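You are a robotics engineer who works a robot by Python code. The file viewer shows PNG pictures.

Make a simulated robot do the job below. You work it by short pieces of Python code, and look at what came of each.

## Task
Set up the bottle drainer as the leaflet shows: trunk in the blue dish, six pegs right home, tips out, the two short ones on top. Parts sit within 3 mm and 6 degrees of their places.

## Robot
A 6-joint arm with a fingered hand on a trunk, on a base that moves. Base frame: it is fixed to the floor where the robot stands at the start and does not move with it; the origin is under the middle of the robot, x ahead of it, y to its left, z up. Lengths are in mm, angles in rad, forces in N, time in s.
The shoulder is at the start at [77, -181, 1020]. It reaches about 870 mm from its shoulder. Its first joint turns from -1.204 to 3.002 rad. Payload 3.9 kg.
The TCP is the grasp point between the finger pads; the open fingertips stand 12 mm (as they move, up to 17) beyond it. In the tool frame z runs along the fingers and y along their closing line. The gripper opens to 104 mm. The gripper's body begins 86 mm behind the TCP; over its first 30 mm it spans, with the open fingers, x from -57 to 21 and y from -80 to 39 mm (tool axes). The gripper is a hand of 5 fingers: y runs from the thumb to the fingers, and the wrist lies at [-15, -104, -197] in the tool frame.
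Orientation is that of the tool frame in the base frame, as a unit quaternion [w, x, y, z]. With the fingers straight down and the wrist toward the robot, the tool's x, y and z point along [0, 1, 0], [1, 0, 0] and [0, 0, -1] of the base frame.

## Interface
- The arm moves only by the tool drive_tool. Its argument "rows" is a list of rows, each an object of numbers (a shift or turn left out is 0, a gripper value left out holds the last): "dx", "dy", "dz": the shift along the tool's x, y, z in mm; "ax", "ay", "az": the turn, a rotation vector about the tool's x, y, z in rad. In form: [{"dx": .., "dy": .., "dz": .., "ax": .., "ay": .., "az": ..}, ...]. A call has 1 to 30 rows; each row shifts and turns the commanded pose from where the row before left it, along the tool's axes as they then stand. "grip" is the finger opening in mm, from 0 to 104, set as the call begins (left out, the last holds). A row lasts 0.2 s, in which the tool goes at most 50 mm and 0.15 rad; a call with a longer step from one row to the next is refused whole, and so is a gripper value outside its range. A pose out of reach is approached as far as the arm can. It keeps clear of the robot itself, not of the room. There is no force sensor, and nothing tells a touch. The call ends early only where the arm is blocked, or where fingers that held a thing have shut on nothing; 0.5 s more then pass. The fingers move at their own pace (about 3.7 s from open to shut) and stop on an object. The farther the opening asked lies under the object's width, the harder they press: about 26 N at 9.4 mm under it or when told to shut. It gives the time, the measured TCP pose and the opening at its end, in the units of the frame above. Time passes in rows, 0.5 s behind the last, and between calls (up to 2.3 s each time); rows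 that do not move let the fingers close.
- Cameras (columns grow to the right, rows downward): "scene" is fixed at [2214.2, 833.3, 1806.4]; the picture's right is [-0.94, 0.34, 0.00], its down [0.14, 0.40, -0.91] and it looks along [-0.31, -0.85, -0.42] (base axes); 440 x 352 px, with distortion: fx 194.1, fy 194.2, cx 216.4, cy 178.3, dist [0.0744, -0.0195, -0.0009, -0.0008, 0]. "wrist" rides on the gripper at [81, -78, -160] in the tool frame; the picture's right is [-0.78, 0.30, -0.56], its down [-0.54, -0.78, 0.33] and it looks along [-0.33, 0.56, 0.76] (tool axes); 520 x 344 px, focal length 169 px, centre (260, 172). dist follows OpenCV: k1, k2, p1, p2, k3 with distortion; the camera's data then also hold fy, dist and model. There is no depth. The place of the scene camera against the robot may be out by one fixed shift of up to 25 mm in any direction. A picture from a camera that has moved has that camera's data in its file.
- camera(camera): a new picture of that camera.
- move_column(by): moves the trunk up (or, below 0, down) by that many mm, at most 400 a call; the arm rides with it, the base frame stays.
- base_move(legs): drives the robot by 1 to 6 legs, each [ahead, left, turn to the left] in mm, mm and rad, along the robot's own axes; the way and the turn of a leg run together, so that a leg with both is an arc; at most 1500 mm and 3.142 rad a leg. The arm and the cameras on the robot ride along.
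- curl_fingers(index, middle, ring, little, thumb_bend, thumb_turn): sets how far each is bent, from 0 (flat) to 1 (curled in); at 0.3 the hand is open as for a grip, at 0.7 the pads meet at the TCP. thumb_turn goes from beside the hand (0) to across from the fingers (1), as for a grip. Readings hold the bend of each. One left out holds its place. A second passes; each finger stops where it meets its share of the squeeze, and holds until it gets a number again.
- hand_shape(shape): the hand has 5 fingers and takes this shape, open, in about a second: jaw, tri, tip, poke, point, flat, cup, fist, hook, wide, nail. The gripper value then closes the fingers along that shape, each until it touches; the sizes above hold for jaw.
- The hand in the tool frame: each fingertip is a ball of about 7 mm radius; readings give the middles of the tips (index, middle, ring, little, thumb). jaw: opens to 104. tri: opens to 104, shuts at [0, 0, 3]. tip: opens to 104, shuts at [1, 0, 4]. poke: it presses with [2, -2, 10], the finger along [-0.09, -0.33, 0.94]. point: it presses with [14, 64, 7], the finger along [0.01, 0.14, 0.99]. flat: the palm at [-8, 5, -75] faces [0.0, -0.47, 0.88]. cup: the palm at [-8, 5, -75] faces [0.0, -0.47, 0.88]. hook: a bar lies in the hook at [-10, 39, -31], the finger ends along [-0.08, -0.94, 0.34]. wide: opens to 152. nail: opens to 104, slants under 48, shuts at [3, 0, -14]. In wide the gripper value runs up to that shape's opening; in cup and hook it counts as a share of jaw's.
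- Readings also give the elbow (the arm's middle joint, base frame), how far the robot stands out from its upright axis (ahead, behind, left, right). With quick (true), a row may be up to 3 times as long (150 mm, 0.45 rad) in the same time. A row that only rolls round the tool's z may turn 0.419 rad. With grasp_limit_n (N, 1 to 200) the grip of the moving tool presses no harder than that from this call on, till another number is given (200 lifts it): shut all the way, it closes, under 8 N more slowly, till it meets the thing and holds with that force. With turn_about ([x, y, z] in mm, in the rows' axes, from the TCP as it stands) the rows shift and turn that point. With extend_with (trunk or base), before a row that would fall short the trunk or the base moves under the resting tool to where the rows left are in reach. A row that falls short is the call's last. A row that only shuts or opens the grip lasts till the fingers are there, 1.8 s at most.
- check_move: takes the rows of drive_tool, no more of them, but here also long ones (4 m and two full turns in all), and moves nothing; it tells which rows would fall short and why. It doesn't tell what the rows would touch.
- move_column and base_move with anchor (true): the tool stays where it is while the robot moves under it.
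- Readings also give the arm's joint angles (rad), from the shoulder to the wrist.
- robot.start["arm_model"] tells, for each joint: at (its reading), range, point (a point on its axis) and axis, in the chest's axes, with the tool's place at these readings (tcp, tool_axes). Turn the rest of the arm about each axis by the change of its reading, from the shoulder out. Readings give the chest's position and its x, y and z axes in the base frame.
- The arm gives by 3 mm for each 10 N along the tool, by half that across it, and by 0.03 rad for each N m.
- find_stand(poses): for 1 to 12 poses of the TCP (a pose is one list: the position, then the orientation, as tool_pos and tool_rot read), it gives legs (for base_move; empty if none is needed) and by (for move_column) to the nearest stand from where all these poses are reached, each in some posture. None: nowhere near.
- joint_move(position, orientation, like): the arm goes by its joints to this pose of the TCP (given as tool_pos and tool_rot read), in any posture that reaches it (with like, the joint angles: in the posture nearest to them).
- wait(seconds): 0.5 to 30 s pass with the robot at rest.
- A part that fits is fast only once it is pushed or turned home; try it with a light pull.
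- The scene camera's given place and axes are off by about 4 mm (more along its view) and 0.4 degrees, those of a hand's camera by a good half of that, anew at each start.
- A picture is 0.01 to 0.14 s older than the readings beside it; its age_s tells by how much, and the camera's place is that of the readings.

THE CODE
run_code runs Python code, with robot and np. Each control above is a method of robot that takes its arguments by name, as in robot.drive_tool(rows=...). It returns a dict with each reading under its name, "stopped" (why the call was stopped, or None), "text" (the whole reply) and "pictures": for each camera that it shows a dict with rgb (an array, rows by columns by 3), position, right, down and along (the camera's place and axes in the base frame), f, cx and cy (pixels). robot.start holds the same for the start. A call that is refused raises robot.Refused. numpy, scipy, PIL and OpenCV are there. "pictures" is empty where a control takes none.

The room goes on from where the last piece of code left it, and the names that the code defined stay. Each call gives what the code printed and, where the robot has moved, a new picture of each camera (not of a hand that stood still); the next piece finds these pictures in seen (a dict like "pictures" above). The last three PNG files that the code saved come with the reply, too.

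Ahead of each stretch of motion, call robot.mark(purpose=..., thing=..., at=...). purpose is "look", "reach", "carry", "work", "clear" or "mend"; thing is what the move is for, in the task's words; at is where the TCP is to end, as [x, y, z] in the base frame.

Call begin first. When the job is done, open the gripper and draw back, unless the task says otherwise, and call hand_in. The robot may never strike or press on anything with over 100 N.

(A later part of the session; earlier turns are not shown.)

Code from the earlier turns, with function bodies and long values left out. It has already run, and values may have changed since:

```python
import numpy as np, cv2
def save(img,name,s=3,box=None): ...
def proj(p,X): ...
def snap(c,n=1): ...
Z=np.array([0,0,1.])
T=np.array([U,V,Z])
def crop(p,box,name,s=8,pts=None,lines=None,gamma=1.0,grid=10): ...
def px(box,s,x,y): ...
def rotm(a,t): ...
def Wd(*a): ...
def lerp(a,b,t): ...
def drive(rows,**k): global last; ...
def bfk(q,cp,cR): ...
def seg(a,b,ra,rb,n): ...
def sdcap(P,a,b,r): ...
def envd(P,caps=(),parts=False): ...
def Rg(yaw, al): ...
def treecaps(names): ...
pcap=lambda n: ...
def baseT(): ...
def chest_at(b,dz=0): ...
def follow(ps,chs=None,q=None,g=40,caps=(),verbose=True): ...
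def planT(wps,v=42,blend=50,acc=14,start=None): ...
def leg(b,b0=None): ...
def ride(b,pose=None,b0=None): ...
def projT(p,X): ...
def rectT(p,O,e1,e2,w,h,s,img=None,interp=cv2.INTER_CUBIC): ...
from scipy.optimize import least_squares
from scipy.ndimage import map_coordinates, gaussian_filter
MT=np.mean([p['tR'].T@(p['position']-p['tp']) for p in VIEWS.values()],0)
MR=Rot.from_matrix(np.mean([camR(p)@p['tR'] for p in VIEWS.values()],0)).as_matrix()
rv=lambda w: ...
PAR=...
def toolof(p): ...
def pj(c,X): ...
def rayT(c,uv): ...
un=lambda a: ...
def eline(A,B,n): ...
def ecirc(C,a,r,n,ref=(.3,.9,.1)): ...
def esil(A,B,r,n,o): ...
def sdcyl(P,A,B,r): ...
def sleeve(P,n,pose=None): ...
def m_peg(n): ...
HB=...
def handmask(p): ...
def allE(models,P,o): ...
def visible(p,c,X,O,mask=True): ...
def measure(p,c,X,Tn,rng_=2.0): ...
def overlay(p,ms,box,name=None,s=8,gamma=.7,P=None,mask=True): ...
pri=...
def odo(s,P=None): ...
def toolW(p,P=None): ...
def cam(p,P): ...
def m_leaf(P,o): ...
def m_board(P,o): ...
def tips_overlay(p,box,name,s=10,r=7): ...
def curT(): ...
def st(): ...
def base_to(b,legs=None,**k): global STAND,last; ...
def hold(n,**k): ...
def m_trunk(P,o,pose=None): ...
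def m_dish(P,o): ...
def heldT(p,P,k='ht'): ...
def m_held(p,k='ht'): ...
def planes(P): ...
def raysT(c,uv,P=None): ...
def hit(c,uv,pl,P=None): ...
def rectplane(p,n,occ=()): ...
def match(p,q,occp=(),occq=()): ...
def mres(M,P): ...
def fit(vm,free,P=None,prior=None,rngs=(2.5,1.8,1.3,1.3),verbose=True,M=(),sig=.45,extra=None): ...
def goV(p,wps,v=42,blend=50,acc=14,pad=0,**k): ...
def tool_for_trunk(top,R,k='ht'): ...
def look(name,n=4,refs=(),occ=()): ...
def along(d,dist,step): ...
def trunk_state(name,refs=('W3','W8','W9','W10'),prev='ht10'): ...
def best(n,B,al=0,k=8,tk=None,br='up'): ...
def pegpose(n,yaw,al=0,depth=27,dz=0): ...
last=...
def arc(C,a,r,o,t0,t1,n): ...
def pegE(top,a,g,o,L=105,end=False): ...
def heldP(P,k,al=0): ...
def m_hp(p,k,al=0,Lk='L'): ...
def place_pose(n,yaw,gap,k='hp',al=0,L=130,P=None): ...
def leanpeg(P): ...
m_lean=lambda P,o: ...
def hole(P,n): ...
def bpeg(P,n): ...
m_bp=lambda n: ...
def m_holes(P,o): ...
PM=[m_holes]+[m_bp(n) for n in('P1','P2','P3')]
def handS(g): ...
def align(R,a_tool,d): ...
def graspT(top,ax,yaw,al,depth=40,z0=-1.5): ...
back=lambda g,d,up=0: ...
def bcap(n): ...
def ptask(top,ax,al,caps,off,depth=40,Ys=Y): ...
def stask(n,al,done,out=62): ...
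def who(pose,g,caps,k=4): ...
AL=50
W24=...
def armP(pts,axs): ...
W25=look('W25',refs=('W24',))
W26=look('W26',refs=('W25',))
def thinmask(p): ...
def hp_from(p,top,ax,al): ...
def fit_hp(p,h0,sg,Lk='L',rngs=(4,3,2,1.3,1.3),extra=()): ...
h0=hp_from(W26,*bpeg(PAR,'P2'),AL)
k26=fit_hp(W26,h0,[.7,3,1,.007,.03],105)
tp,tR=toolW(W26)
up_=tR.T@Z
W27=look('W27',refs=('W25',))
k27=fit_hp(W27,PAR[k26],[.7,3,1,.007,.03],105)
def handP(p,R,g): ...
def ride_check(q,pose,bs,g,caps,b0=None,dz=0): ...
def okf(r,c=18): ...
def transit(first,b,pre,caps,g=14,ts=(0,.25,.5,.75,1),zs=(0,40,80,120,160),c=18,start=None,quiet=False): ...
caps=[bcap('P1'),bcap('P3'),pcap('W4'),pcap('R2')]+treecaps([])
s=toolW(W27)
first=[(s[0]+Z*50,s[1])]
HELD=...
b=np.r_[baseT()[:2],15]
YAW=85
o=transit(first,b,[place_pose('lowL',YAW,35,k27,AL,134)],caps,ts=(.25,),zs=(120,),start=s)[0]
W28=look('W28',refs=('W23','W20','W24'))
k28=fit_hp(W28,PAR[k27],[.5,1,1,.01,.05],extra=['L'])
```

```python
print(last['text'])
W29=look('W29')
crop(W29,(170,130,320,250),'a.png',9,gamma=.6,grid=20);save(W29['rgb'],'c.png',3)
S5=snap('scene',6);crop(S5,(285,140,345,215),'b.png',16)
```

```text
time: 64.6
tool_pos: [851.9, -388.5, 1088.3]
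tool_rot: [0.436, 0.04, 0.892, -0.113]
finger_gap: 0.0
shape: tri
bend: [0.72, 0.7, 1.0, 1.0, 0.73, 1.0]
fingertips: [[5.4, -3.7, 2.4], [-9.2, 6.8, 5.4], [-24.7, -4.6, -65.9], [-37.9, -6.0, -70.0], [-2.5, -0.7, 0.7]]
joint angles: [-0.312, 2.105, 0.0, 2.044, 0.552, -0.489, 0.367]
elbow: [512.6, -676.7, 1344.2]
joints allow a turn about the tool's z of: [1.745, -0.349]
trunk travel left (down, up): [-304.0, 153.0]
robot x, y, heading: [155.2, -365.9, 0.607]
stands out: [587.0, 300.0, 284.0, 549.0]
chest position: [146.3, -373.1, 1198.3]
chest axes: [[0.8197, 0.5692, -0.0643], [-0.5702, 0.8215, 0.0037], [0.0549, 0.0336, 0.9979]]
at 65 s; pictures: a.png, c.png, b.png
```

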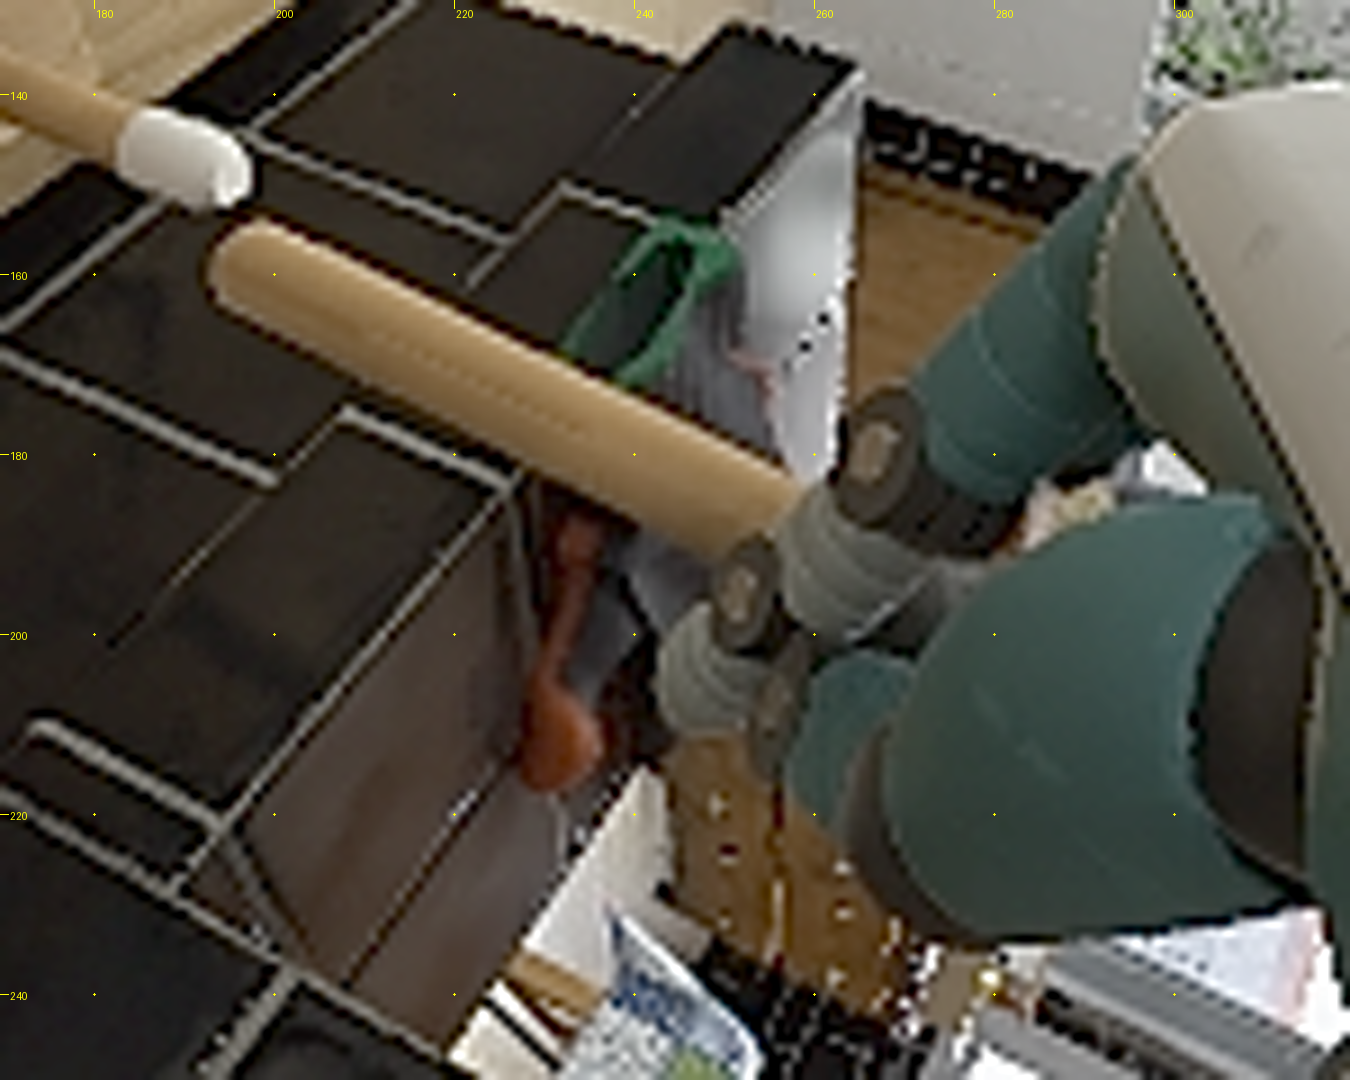

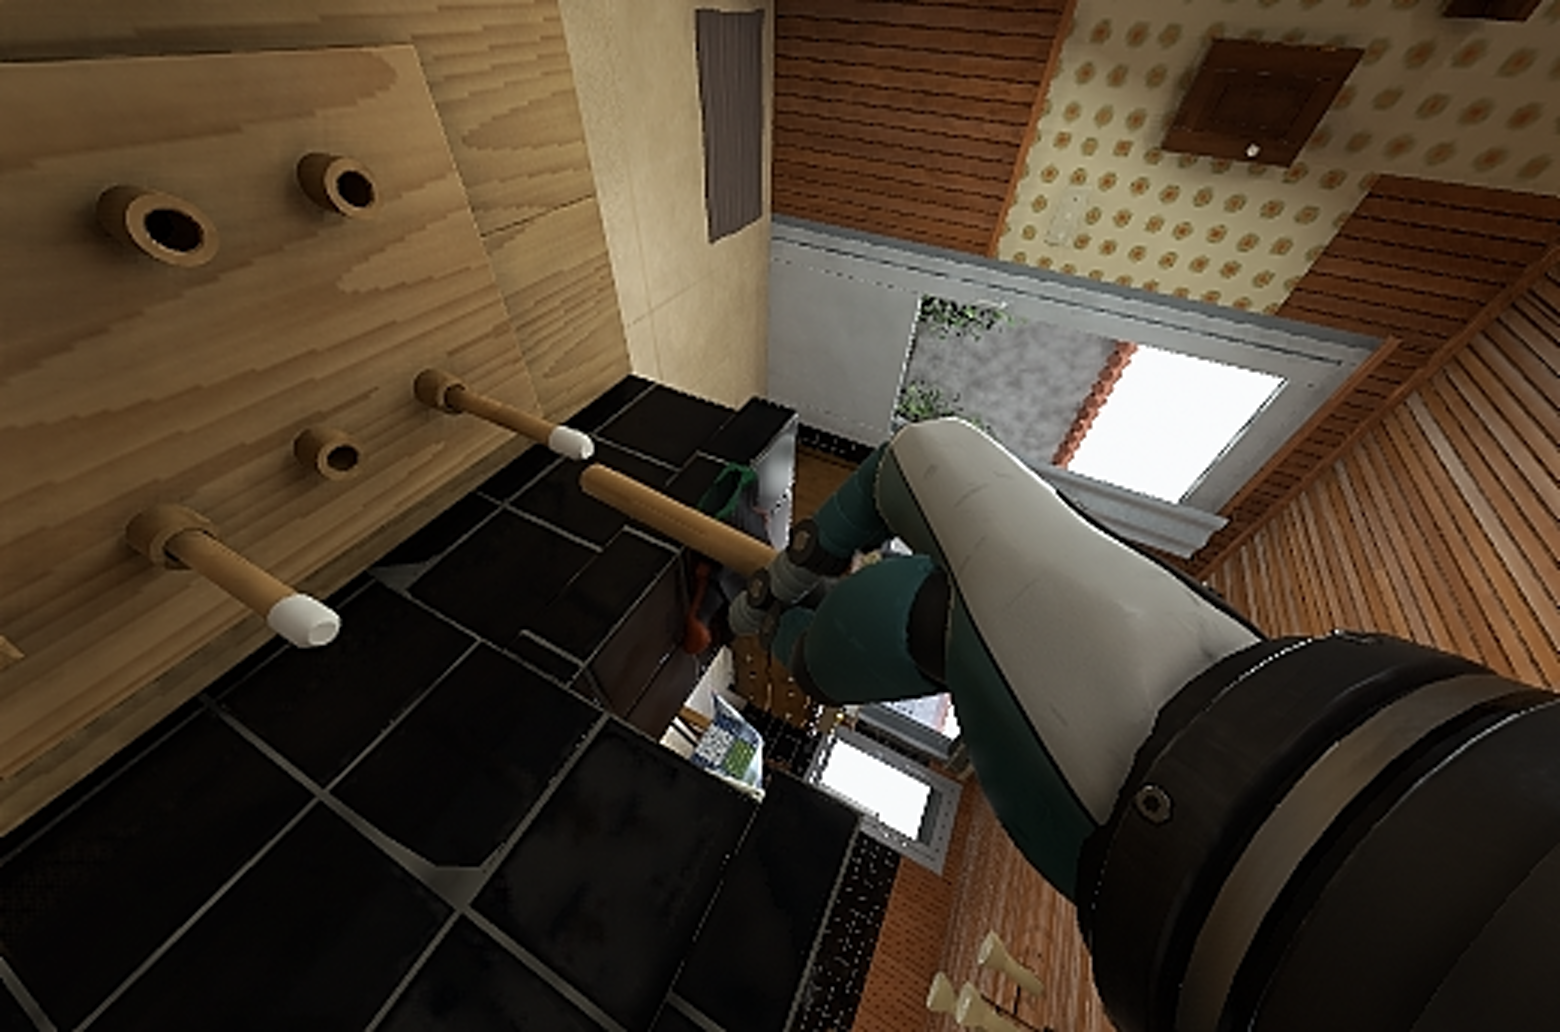

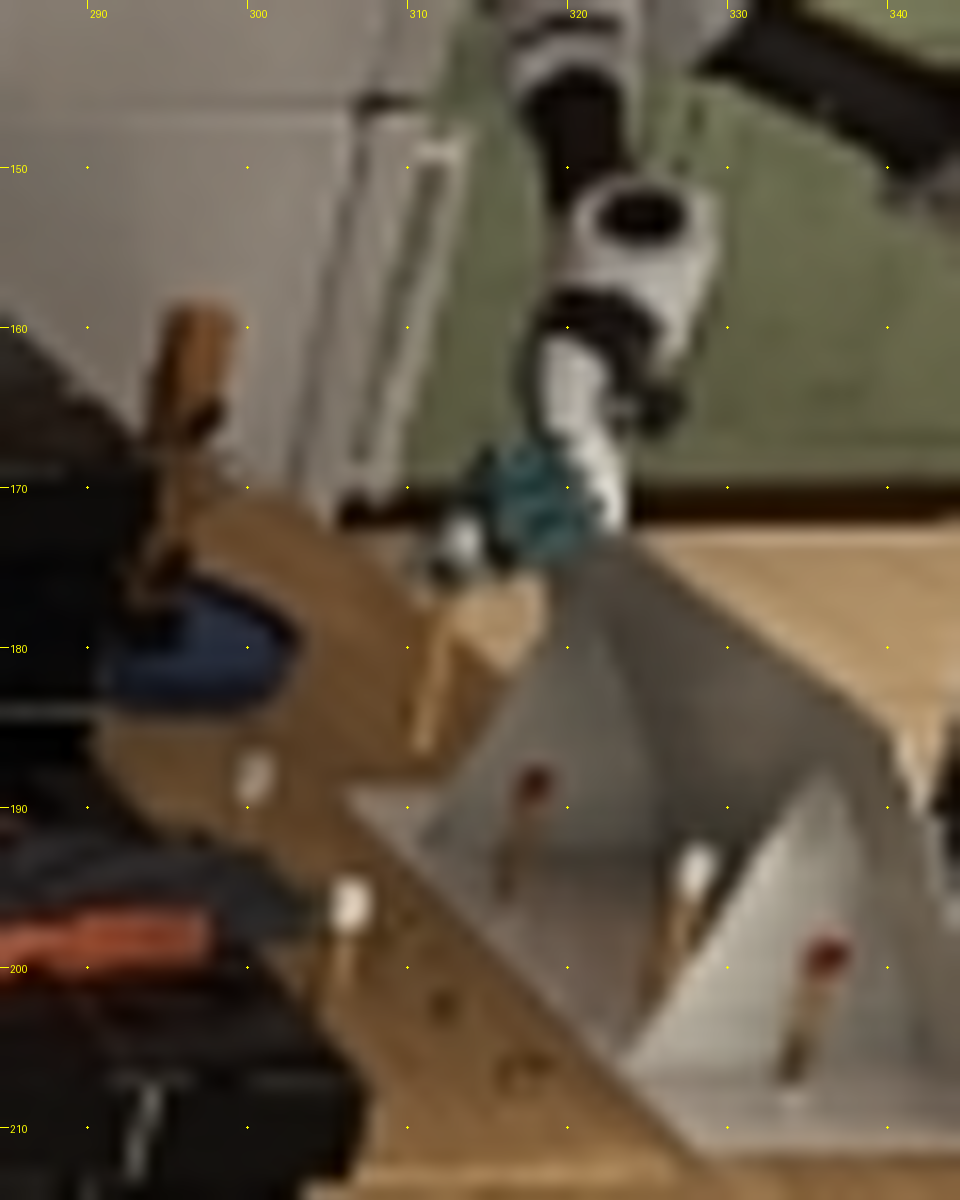

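```python
PAR['e_W29']=PAR['e_W28'].copy();tp,tR=toolW(W29);cW=cam(W29,PAR)
s5=lambda x,y:px((285,140),16,x,y)
# scene camera offset from the two standing pegs
for n,xy in(('P1',(351,899)),('P3',(254,774))):
    t,a=bpeg(PAR,n);print(n,np.array(s5(*xy))-proj(S5,T.T@(t-a*11))[0])
offs=np.mean([np.array(s5(*xy))-proj(S5,T.T@(bpeg(PAR,n)[0]-bpeg(PAR,n)[1]*11))[0] for n,xy in(('P1',(351,899)),('P3',(254,774)))],0)
m=np.zeros((344,520),np.uint8);cv2.fillPoly(m,[np.array([[241,200],[248,188],[255,186],[260,178],[296,140],[330,240],[245,240]])],1);cv2.fillPoly(m,[HB],1);W29['hm']=m
def ex(P):
    t,a=heldP(P,'hq',AL);tw=tp+tR@t;aw=tR@a
    return np.r_[(proj(S5,T.T@(tw+aw*134))[0]+offs-s5(422,752))/.5,(proj(S5,T.T@(tw+aw*11))[0]+offs-s5(461,537))/.7]
def f0(h):
    P={'hq':h};t,a=heldP(P,'hq',AL);e=pj(cW,tp+tR@(t+a*133));m_=pj(cW,tp+tR@(t+a*50));d=un(np.array([253.5,186.3])-[195.5,158.3])
    return np.r_[ex(P),(e-[195.5,158.3])/.5,np.cross(np.r_[m_-[195.5,158.3],0],np.r_[d,0])[2]/.3]
r=least_squares(f0,[0,15,30,0,.2]);print(r.x,r.fun)
PAR['hq']=r.x;pri['hq']=[9,9,9,.2,.2]
fit([(W29,[m_hp(W29,'hq',AL)])],['hq'],extra=ex)
t,a=heldP(PAR,'hq',AL);print('tool: top',t,'cap bottom',t+a*22,'s40',t+a*40,'end',t+a*134,'axis',a);print('world axis',tR@a,'end',tp+tR@(t+a*134))
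overlay(W29,[m_hp(W29,'hq',AL)],(170,130,320,250),'a.png',9,.6,mask=False)
```

```text
P1 [-2.247  0.084]
P3 [-2.157  0.103]
[12.136 16.374 36.885  0.01   0.239] [-0.774 -0.758  0.107  0.353  0.02  -0.171 -0.018]
hq [14.4848, 14.1398, 38.0932, -0.0311, 0.2724] +- [3.326 1.647 2.428 0.048 0.024]
edges 44 med px 0.07733300175359632 patches 0 0
tool: top [-18.098   4.131 -32.084] cap bottom [ -2.269   9.912 -17.942] s40 [10.683 14.641 -6.37 ] end [78.318 39.338 54.058] axis [0.72  0.263 0.643]
world axis [ 0.066  0.11  -0.992] end [924.903 -85.187 988.672]
at 65 s; pictures: a.png
```

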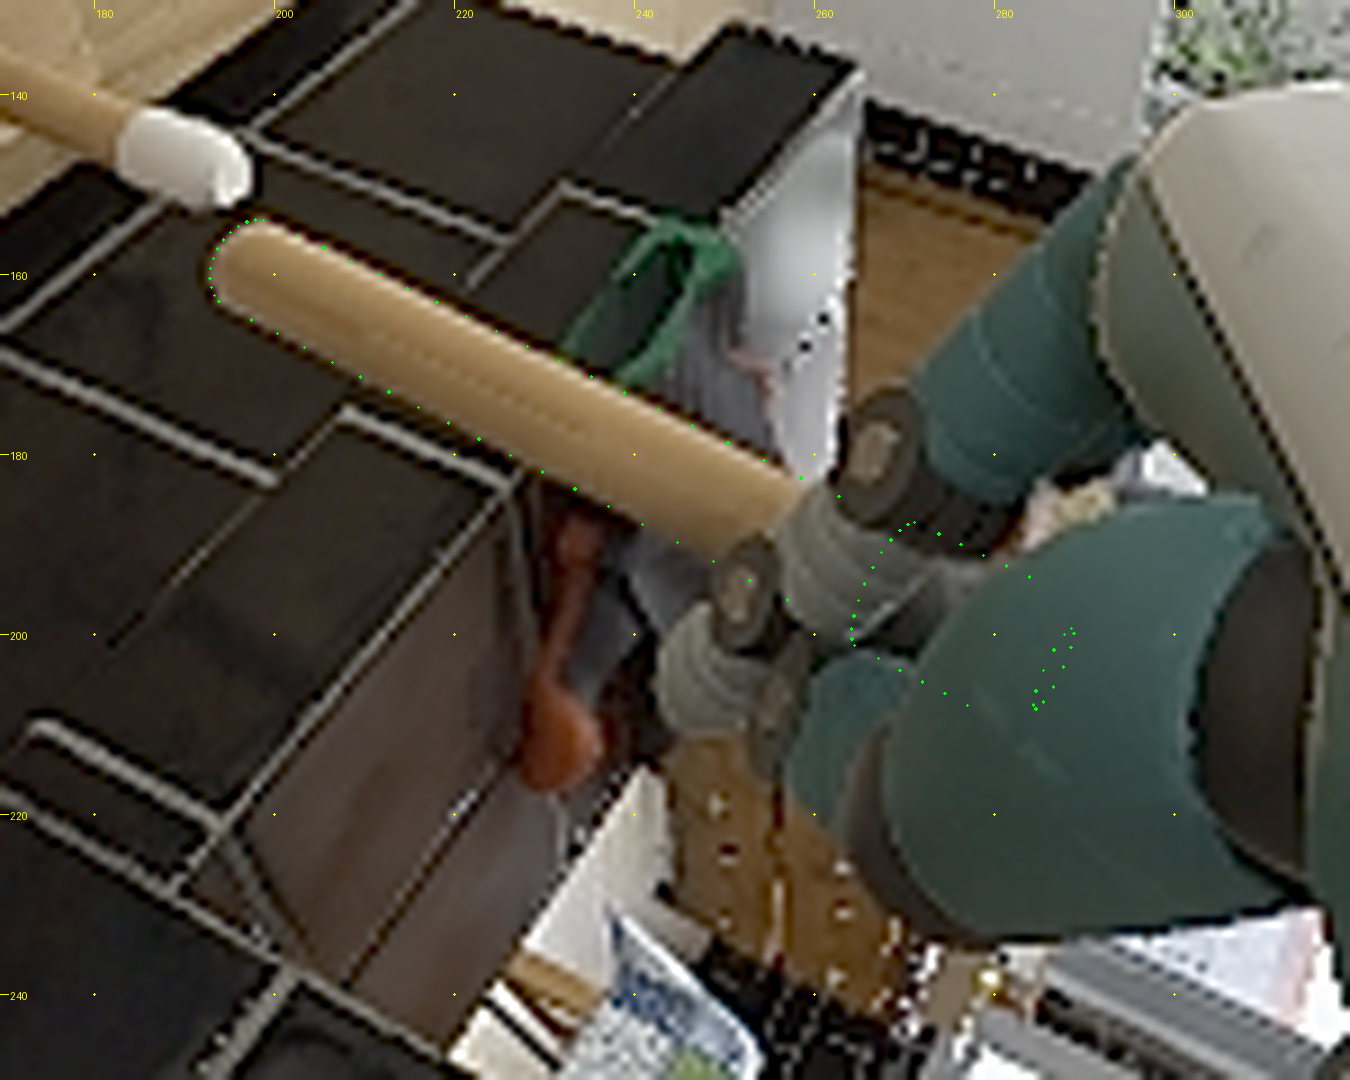

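```python
def widths(p,top,ax,ss):
    c=cam(p,PAR);I=p['rgb'][...,0].astype(np.float32);out=[]
    for s_ in ss:
        E=esil(top+ax*(s_-3),top+ax*(s_+3),7,9,c[0]);N=[];bgs=[]
        for X,Tn in E:
            uv=pj(c,X);t=un(uv[-1]-uv[0]);n=t[::-1]*[1,-1];n*=np.sign((uv[4]-pj(c,top+ax*s_))@n);s=np.arange(-3,3.01,.05)
            Q=uv[:,None]+n*s[None,:,None];pr_=cv2.remap(I,Q[...,0].astype(np.float32),Q[...,1].astype(np.float32),cv2.INTER_CUBIC).mean(0)
            gr=-gaussian_filter(pr_,6,order=1);i=gr.argmax();w=np.clip(gr-gr[i]*.5,0,None);o=(w*s).sum()/w.sum();N.append(rayT(c,uv[4]+n*o));bgs.append(pr_[-1])
        e=un(np.cross(ax,N[0]+N[1]));ang=abs(np.arcsin(un(N[0]-ax*(N[0]@ax))@e)-np.arcsin(un(N[1]-ax*(N[1]@ax))@e));d=top-c[0];D=np.linalg.norm(d-ax*(d@ax))
        out.append((s_,D*np.sin(ang/2),*bgs))
    return np.array(out)
for p,n in((W25,'P2'),(W24,'P2'),(W25,'P1'),(W29,'P3')):
    t,a=bpeg(PAR,n);print(p['name'],n);print(widths(p,t,-a,range(36,100,8)).T.round(2))
t,a=heldP(PAR,'hq',AL);print(widths(W29,tp+tR@t,tR@a,range(52,128,8)).T.round(2))
```

```text
W25 P2
[[ 36.    44.    52.    60.    68.    76.    84.    92.  ]
 [  7.05   7.13   7.13   7.15   7.1    7.07   7.17   7.39]
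 [  8.09  12.81   8.24   8.77  17.59   5.9    8.31 103.49]
 [  6.84   8.56   8.21   8.9    5.02  25.1    2.97  43.9 ]]
W24 P2
[[ 36.    44.    52.    60.    68.    76.    84.    92.  ]
 [  7.13   7.19   7.14   7.16   7.13   7.25   7.94   6.17]
 [  8.99   6.18  18.37   4.37   1.93  61.93 106.24  90.68]
 [  6.49   7.53   5.7   24.86   1.97   3.75  67.88 101.44]]
W25 P1
[[ 36.    44.    52.    60.    68.    76.    84.    92.  ]
 [  5.58   6.39   7.32   7.09   7.14   6.92   7.2    8.77]
 [  9.05   8.02   7.26  11.76  26.75   8.79  40.72 113.24]
 [ 49.19  44.99  15.47  15.99  14.16  34.38   6.77  22.1 ]]
W29 P3
[[ 36.    44.    52.    60.    68.    76.    84.    92.  ]
 [  7.08   6.57   6.29   7.11   6.62   6.84   6.19   7.36]
 [ 87.15 106.63  89.01  98.74  94.43  91.89  83.76  90.25]
 [ 66.87  89.96 100.44  96.16 100.36  97.58  93.43  83.61]]
[[ 52.    60.    68.    76.    84.    92.   100.   108.   116.   124.  ]
 [  6.82   7.05   7.02   7.12   7.05   7.04   7.19   7.24   7.2    7.17]
 [ 38.94  22.87  17.9   14.97  15.96  15.07  16.06  19.    19.76  17.96]
 [ 20.82  14.42   6.81  54.52  75.54  45.48  10.49  11.6   13.99  13.99]]
at 65 s; pictures: none, as the robot has not moved
```

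```python
def dperp(t,a,s_,o): d=t+a*s_-o;return np.linalg.norm(d-a0*(d@a0))
t0_,a0=heldP(PAR,'hq',AL);oc=MT+PAR['mt'];cT=(oc,rv(PAR['mr'])@MR)
nrm=un(np.cross(t0_-oc,a0));e0=pj(cT,t0_+a0*134)
def linkd(t,a,pts): S=t+a*np.linspace(5,70,131)[:,None];return min(sdcap(S,pts[i],pts[i+1],0).min() for i in range(len(pts)-1))
IDX=[(5.4,-3.7,2.4),(6.5,3.4,-10),(8,14,-34)];MID=[(-9.2,6.8,4),(-9.3,12.5,-9.5),(-9.5,20,-34)];THB=[(-2.5,-.7,.7),(-1.5,-12,-18),(0,-24,-44)]
def f1(h):
    P={'hq':h};t,a=heldP(P,'hq',AL)
    return np.r_[ex(P),(t+a*50-oc)@nrm/.05,(t+a*130-oc)@nrm/.05,(pj(cT,t+a*134)-e0)/.6,(dperp(t,a,112,oc)-dperp(t0_,a0,112,oc)+1.8)/1.3,(dperp(t,a,64,oc)-dperp(t0_,a0,64,oc)-2.5)/2,(linkd(t,a,IDX)-12)/1.5,(linkd(t,a,MID)-13)/2]
print(f1(PAR['hq']));r=least_squares(f1,PAR['hq']);print(r.x,r.fun);PAR['hq']=r.x
t,a=heldP(PAR,'hq',AL);print(t,a,t+a*134,[linkd(t,a,l) for l in(IDX,MID,THB)])
def upright(k,xy,zend,yaw,L=134):
    t,a=heldP(PAR,k,AL);R=align(Rg(yaw,AL),a,-Z);return np.r_[xy,zend]-R@(t+a*L),R
HELD=(t,a,134);caps=[bcap('P1'),bcap('P3'),pcap('W4'),pcap('R2')]
for y in(85,92,100):
    follow(planT([upright('hq',hole(PAR,'P2')[:2],900,y),upright('hq',hole(PAR,'P2')[:2],797,y)],v=25),g=14,caps=caps)
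```

```text
[-0.866 -1.047  0.35  -0.081  0.     0.     0.     0.     1.385 -1.25  -3.018 -2.537]
[13.392 14.663 39.223 -0.006  0.26 ] [-0.657 -1.297  0.215 -0.189 -0.023  0.023 -0.223 -0.114  0.821 -0.979 -2.18  -3.26 ]
[-20.32    4.777 -31.333] [0.738 0.252 0.627] [78.509 38.551 52.621] [np.float64(8.73034104464957), np.float64(6.4802627050249), np.float64(18.400499392805443)]
{'err': 0.0, 'marg': 0.189, 'sig': 0.206, 'arm': 50.614, 'hand': 7.0, 'dq': 0.124} q [-0.96  2.35  0.    1.63  0.   -0.45  1.29]
{'err': 0.0, 'marg': 0.198, 'sig': 0.148, 'arm': 52.465, 'hand': 7.0, 'dq': 0.179} q [-0.95  2.3   0.    1.56 -0.27 -0.33  1.42]
{'err': 0.001, 'marg': 0.208, 'sig': 0.021, 'arm': 48.545, 'hand': 7.0, 'dq': 0.582} q [-0.94  2.32  0.    1.41 -1.02 -0.18  2.1 ]
at 65 s; pictures: none, as the robot has not moved
```

```python
hx=hole(PAR,'P2')[:2]
robot.mark(purpose='mend',thing='first long peg, back into its holder to grip anew',at=Wd(upright('hq',hx,796,85)[0]).tolist())
goV(W29,[upright('hq',hx,890,85),upright('hq',hx,822,85)],v=24,acc=6,blend=40);print(last['fingertips'])
W30=look('W30',refs=('W25','W24','W27'));W30['hm']=W29['hm']
PM2=[PM[0],PM[1],PM[3]]
fit([(W30,PM2)],['e_W30'],M=W30['M'])
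m_h2=lambda P,o:([ecirc(hole(P,'P2')+Z*815.5,Z,7.88,20)],[])
overlay(W30,[m_hp(W30,'hq',AL),m_h2],(160,125,300,225),'a.png',10,.6)
S6=snap('scene',8);crop(S6,(285,165,335,215),'b.png',20)
```

```text
t 67.5 stop None uvz [ 977.3 -122.1  920.4] gap 0.0 q [-0.878, 2.323, 0.0, 1.7, 0.112, -0.466, 1.148] cz 1198.3
[[8.0, -6.5, 1.0], [-10.2, 3.9, 4.8], [-24.7, -4.6, -65.9], [-37.9, -6.0, -70.0], [-1.6, 1.6, 0.2]]
e_W30 [1.2116, -0.3769, 1.1836, 0.0009, -0.0014, -0.001] +- [0.53  0.711 0.62  0.002 0.002 0.002]
edges 0 med px 0 patches 7 0.3375956925978056
e_W30 [0.9632, -1.6118, 1.6123, 0.0023, -0.0017, 0.0005] +- [0.134 0.057 0.119 0.001 0.001 0.001]
edges 179 med px 0.1816051048891681 patches 7 0.5823624871603973
at 67 s; pictures: scene, wrist, a.png, b.png
```

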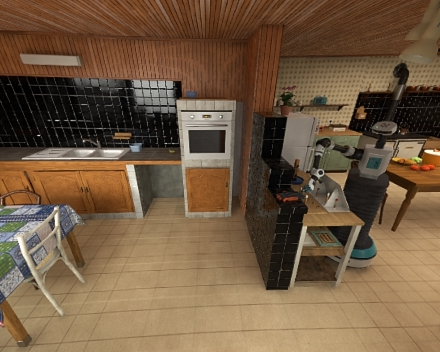

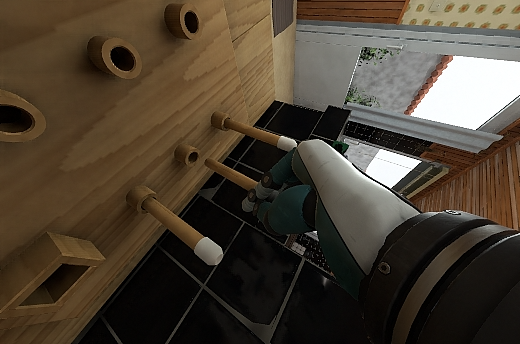

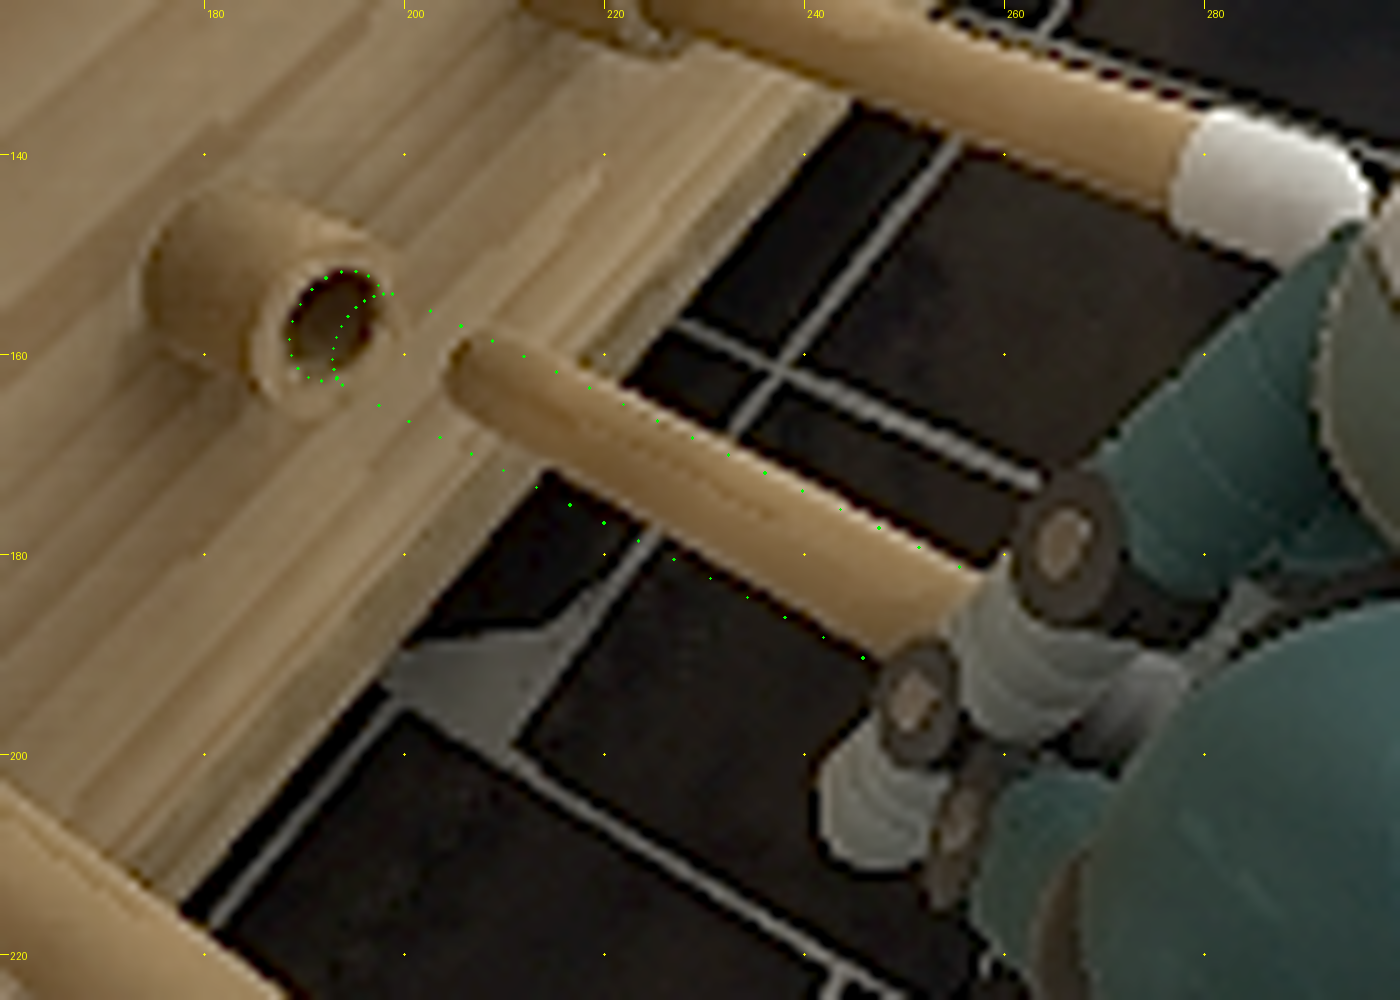

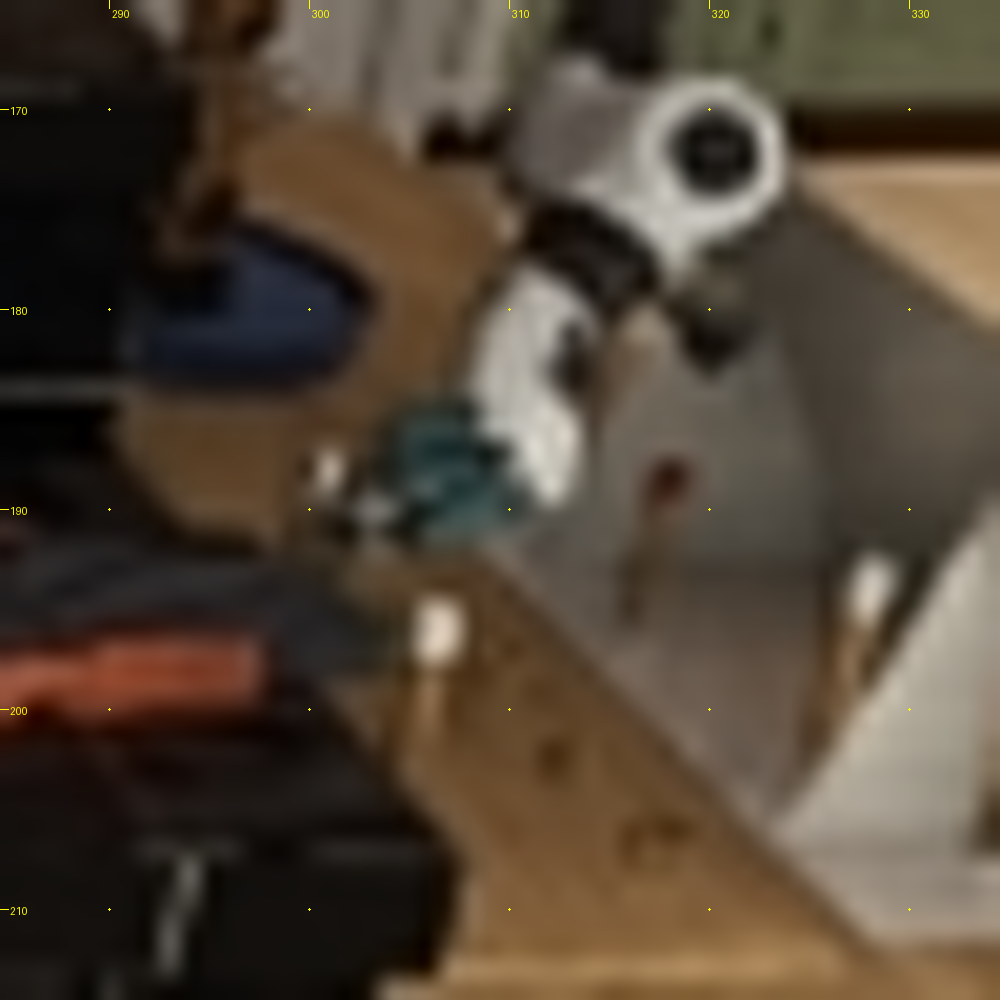

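```python
W31=look('W31',n=10);PAR['e_W31']=PAR['e_W30'].copy();W31['hm']=W29['hm'];tp,tR=toolW(W31)
tq,aq=heldP(PAR,'hq',AL);piv=tq+aq*22
def hp_of(t,a,al):
    G=rotm(np.array([0,1.,0]),np.radians(al));t=G.T@(t-[0,0,3.5]);a=G.T@a;s=-t[2]/a[2];g_=t+a*s;return np.array([g_[0],g_[1],s,a[0]/a[2],a[1]/a[2]])
d=rayT(cT,(207,162.5));ds=np.arange(200,320,.1);E_=cT[0]+d*ds[:,None];e_=E_[np.abs(np.linalg.norm(E_-piv,axis=1)-112).argmin()];a1=un(e_-piv)
PAR['hq2']=hp_of(piv-a1*22,a1,AL);pri['hq2']=[9,9,9,.2,.2]
def ex2(P): t,a=heldP(P,'hq2',AL);return (t+a*22-piv)/4
fit([(W31,[m_hp(W31,'hq2',AL)])],['hq2'],extra=ex2)
t,a=heldP(PAR,'hq2',AL);print('tool: cap bottom',t+a*22,piv,'end',t+a*134,'axis',a);print('world axis',tR@a,'end',tp+tR@(t+a*134),hx)
print(widths(W31,tp+tR@t,tR@a,range(44,128,6)).T.round(2))
overlay(W31,[m_hp(W31,'hq2',AL),m_h2],(190,145,300,225),'a.png',13,.5,mask=False)
crop(W29,(235,170,295,220),'b.png',20,gamma=.5);crop(W31,(235,170,295,220),'c.png',20,gamma=.5)
```

```text
hq2 [11.777, 15.9885, 40.009, -0.1832, 0.3853] +- [2.381 1.173 3.081 0.041 0.02 ]
edges 43 med px 0.07284844075748712 patches 0 0
tool: cap bottom [ -3.168   9.606 -18.494] [ -4.094  10.322 -17.549] end [63.616 49.3   62.18 ] axis [0.596 0.354 0.72 ]
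world axis [ 0.171  0.097 -0.981] end [986.479 -98.995 823.702] [ 968.635 -109.444]
[[ 44.    50.    56.    62.    68.    74.    80.    86.    92.    98.   104.   110.   116.   122.  ]
 [  6.96   7.11   7.15   7.05   7.17   7.16   7.16   7.11   7.14   7.08   7.22   7.15   7.     8.17]
 [ 16.25  10.6    7.64   9.86   9.75   5.07   4.89  27.6    4.5    2.55   1.26  65.41  69.93 106.07]
 [ 47.65   9.71   6.31   7.25   8.74   7.2    4.72   7.4   28.18   5.93   2.25   1.56  71.08  73.26]]
at 67 s; pictures: a.png, b.png, c.png
```

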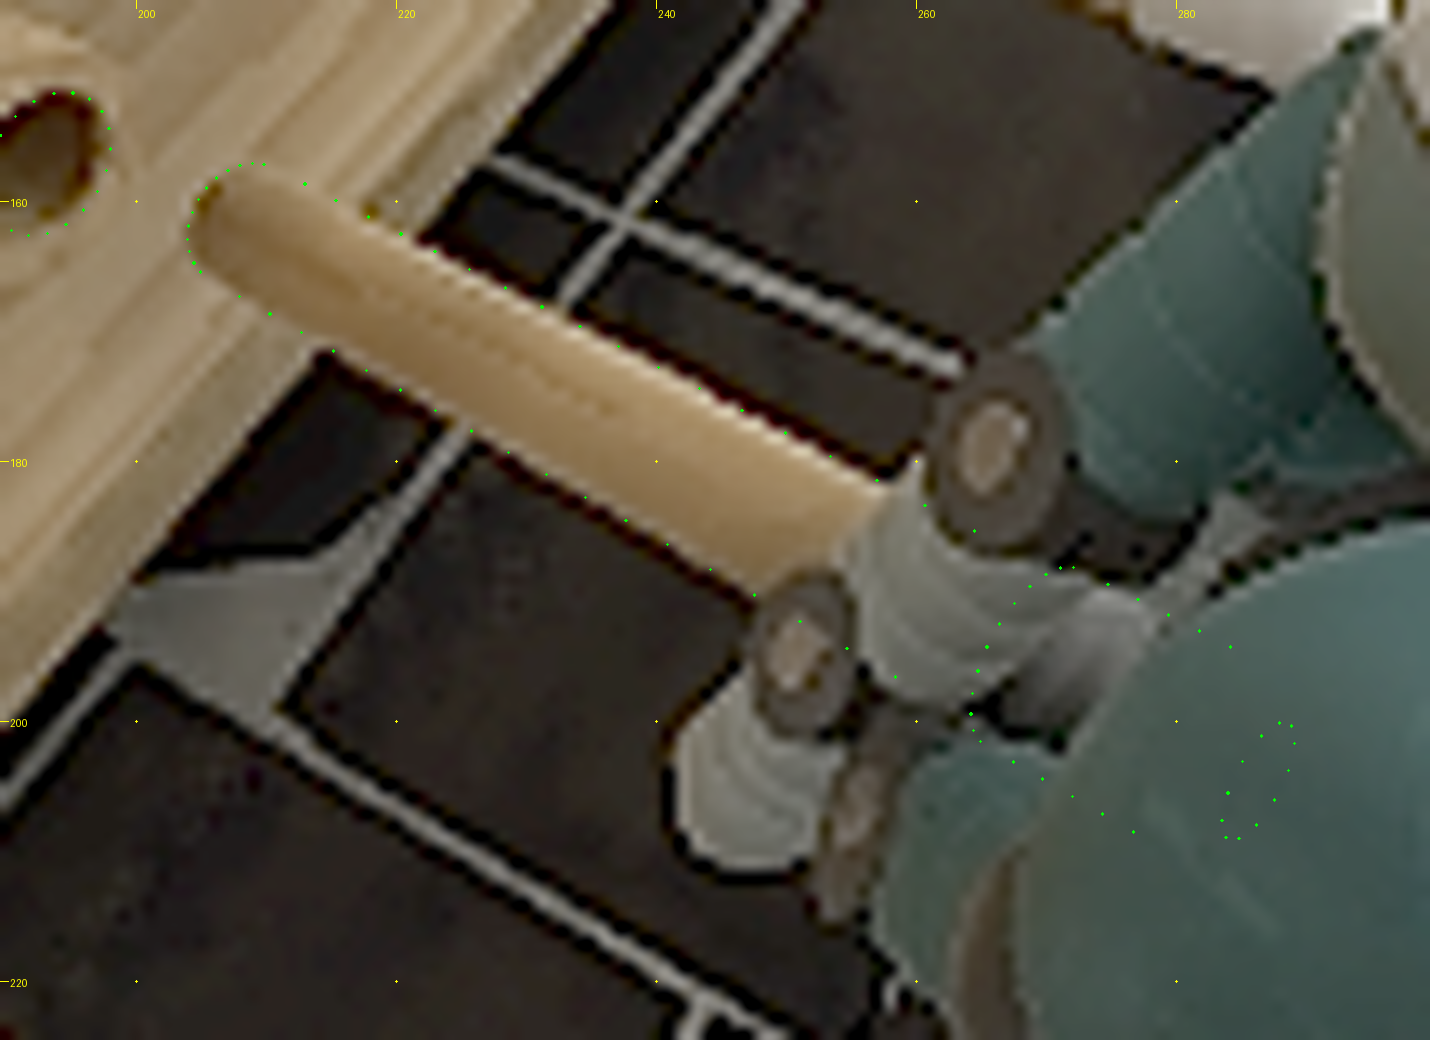

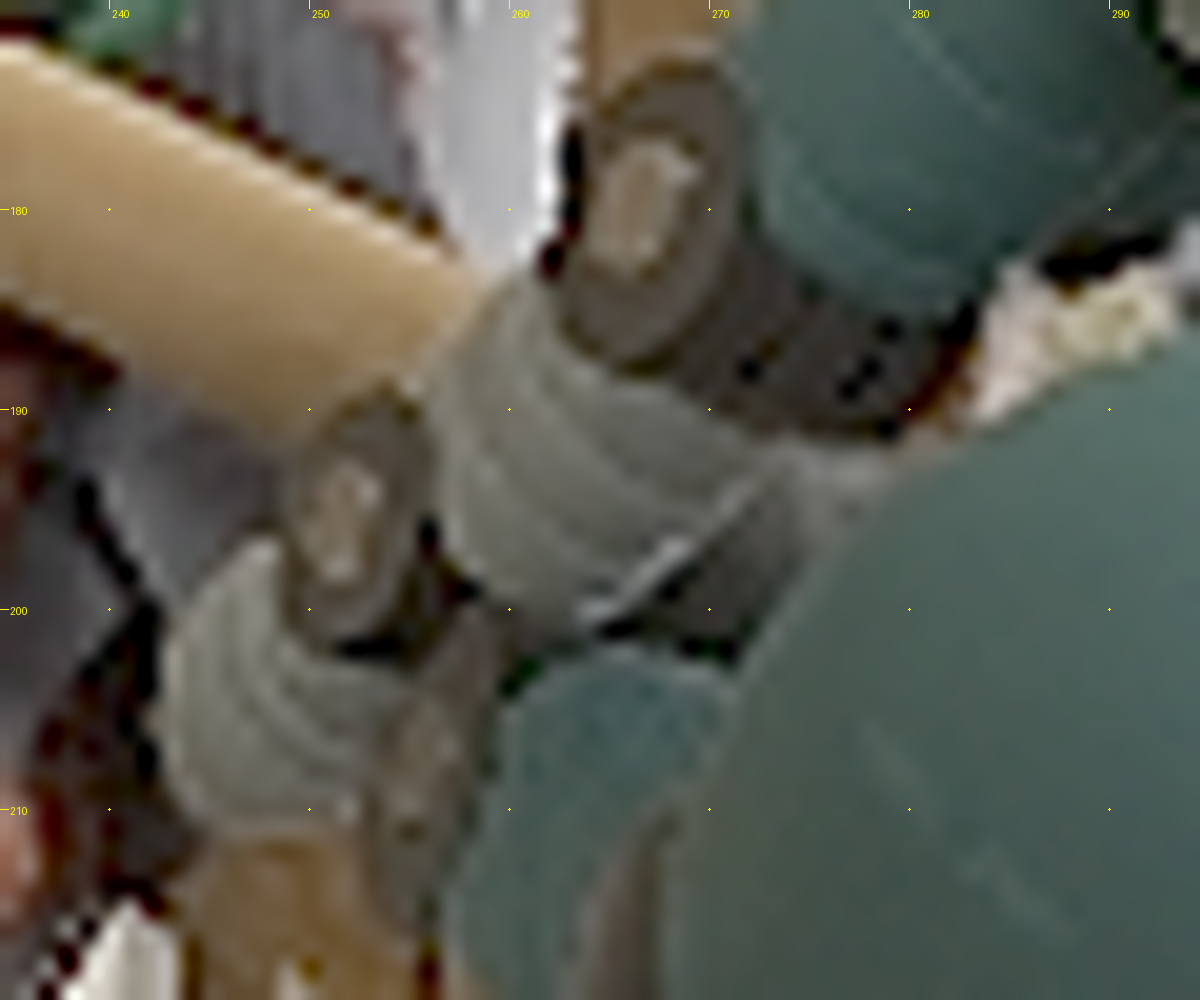

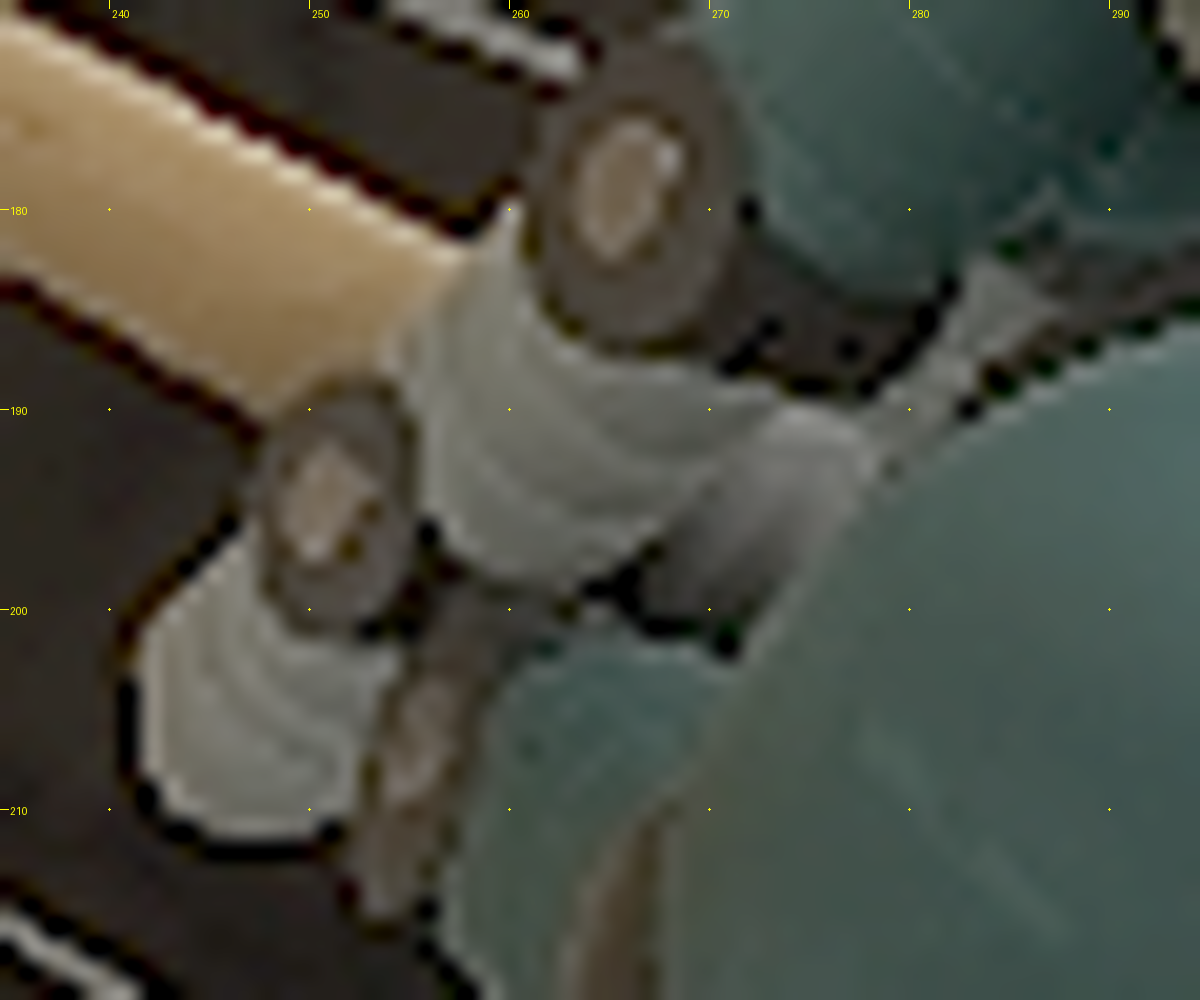

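```python
def upright2(p,k,xy,zend,L=134):
    t,a=heldP(PAR,k,AL);R=align(toolW(p)[1],a,-Z);return np.r_[xy,zend]-R@(t+a*L),R
def remeasure(name,kprev):
    p=look(name,n=8,refs=('W25','W30','W27'));p['hm']=W29['hm'];fit([(p,PM2)],['e_'+name],M=p['M'],verbose=False);tp,tR=toolW(p)
    k='hq'+name;PAR[k]=PAR[kprev].copy();pri[k]=[9,9,9,.2,.2];t0,a0=heldP(PAR,kprev,AL)
    def ex2(P): t,a=heldP(P,k,AL);return (t+a*22-t0-a0*22)/1.
    fit([(p,[m_hp(p,k,AL)])],[k],extra=ex2,rngs=(4,3,2,1.3,1.3))
    t,a=heldP(PAR,k,AL);print('tool: cap bottom',t+a*22,'end',t+a*134,'axis',a);print('world axis',tR@a,'end',tp+tR@(t+a*134),hx)
    print(widths(p,tp+tR@t,tR@a,range(44,128,6)).T.round(2))
    overlay(p,[m_hp(p,k,AL),m_h2],(180,135,290,225),'a.png',12,.5,mask=False);return p,k
HELD=heldP(PAR,'hq2',AL)+(134,)
tg=upright2(W31,'hq2',hx,821);follow(planT([tg,(tg[0]-Z*24,tg[1])]),g=14,caps=caps)
goV(W31,[tg],v=30,acc=18);print(last['fingertips'])
W32,k32=remeasure('W32','hq2')
```

```text
{'err': 0.0, 'marg': 0.167, 'sig': 0.177, 'arm': 55.79, 'hand': 7.0, 'dq': 0.243} q [-0.94  2.4   0.    1.6   0.48 -0.25  0.88]
t 68.8 stop None uvz [ 977.5 -123.8  920.5] gap 0.0 q [-0.857, 2.395, 0.0, 1.676, 0.628, -0.297, 0.728] cz 1198.3
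[[8.0, -6.5, 1.0], [-7.8, 5.7, 5.0], [-24.7, -4.6, -65.9], [-37.9, -6.0, -70.0], [-0.9, 0.6, -0.9]]
e_W32 [-0.1222, -0.8384, 0.391, 0.0007, -0.0004, -0.001] +- [0.352 0.383 0.216 0.001 0.002 0.001]
edges 0 med px 0 patches 10 0.6233576687261259
hqW32 [13.3097, 13.8202, 39.5014, -0.0957, 0.2673] +- [0.774 0.432 0.964 0.014 0.009]
edges 43 med px 0.19361559698520206 patches 0 0
tool: cap bottom [ -3.306   9.32  -18.752] end [72.599 38.12  58.404] axis [0.678 0.257 0.689]
world axis [-0.085 -0.1   -0.991] end [ 959.134 -121.335  822.087] [ 968.635 -109.444]
[[ 44.    50.    56.    62.    68.    74.    80.    86.    92.    98.   104.   110.   116.   122.  ]
 [  6.46   7.25   7.18   7.08   7.2    7.34   7.4    7.28   6.99   6.74   6.89   6.92   6.87   7.16]
 [  7.83   8.57  22.25   3.23   2.11  39.27  68.14  96.65 102.44  90.97  93.43  79.82  81.66  18.69]
 [ 21.68   5.38   5.85  21.08   3.98   1.86  13.4   65.02  76.67  98.34  92.93  97.85  95.03  77.86]]
at 69 s; pictures: scene, wrist, a.png
```

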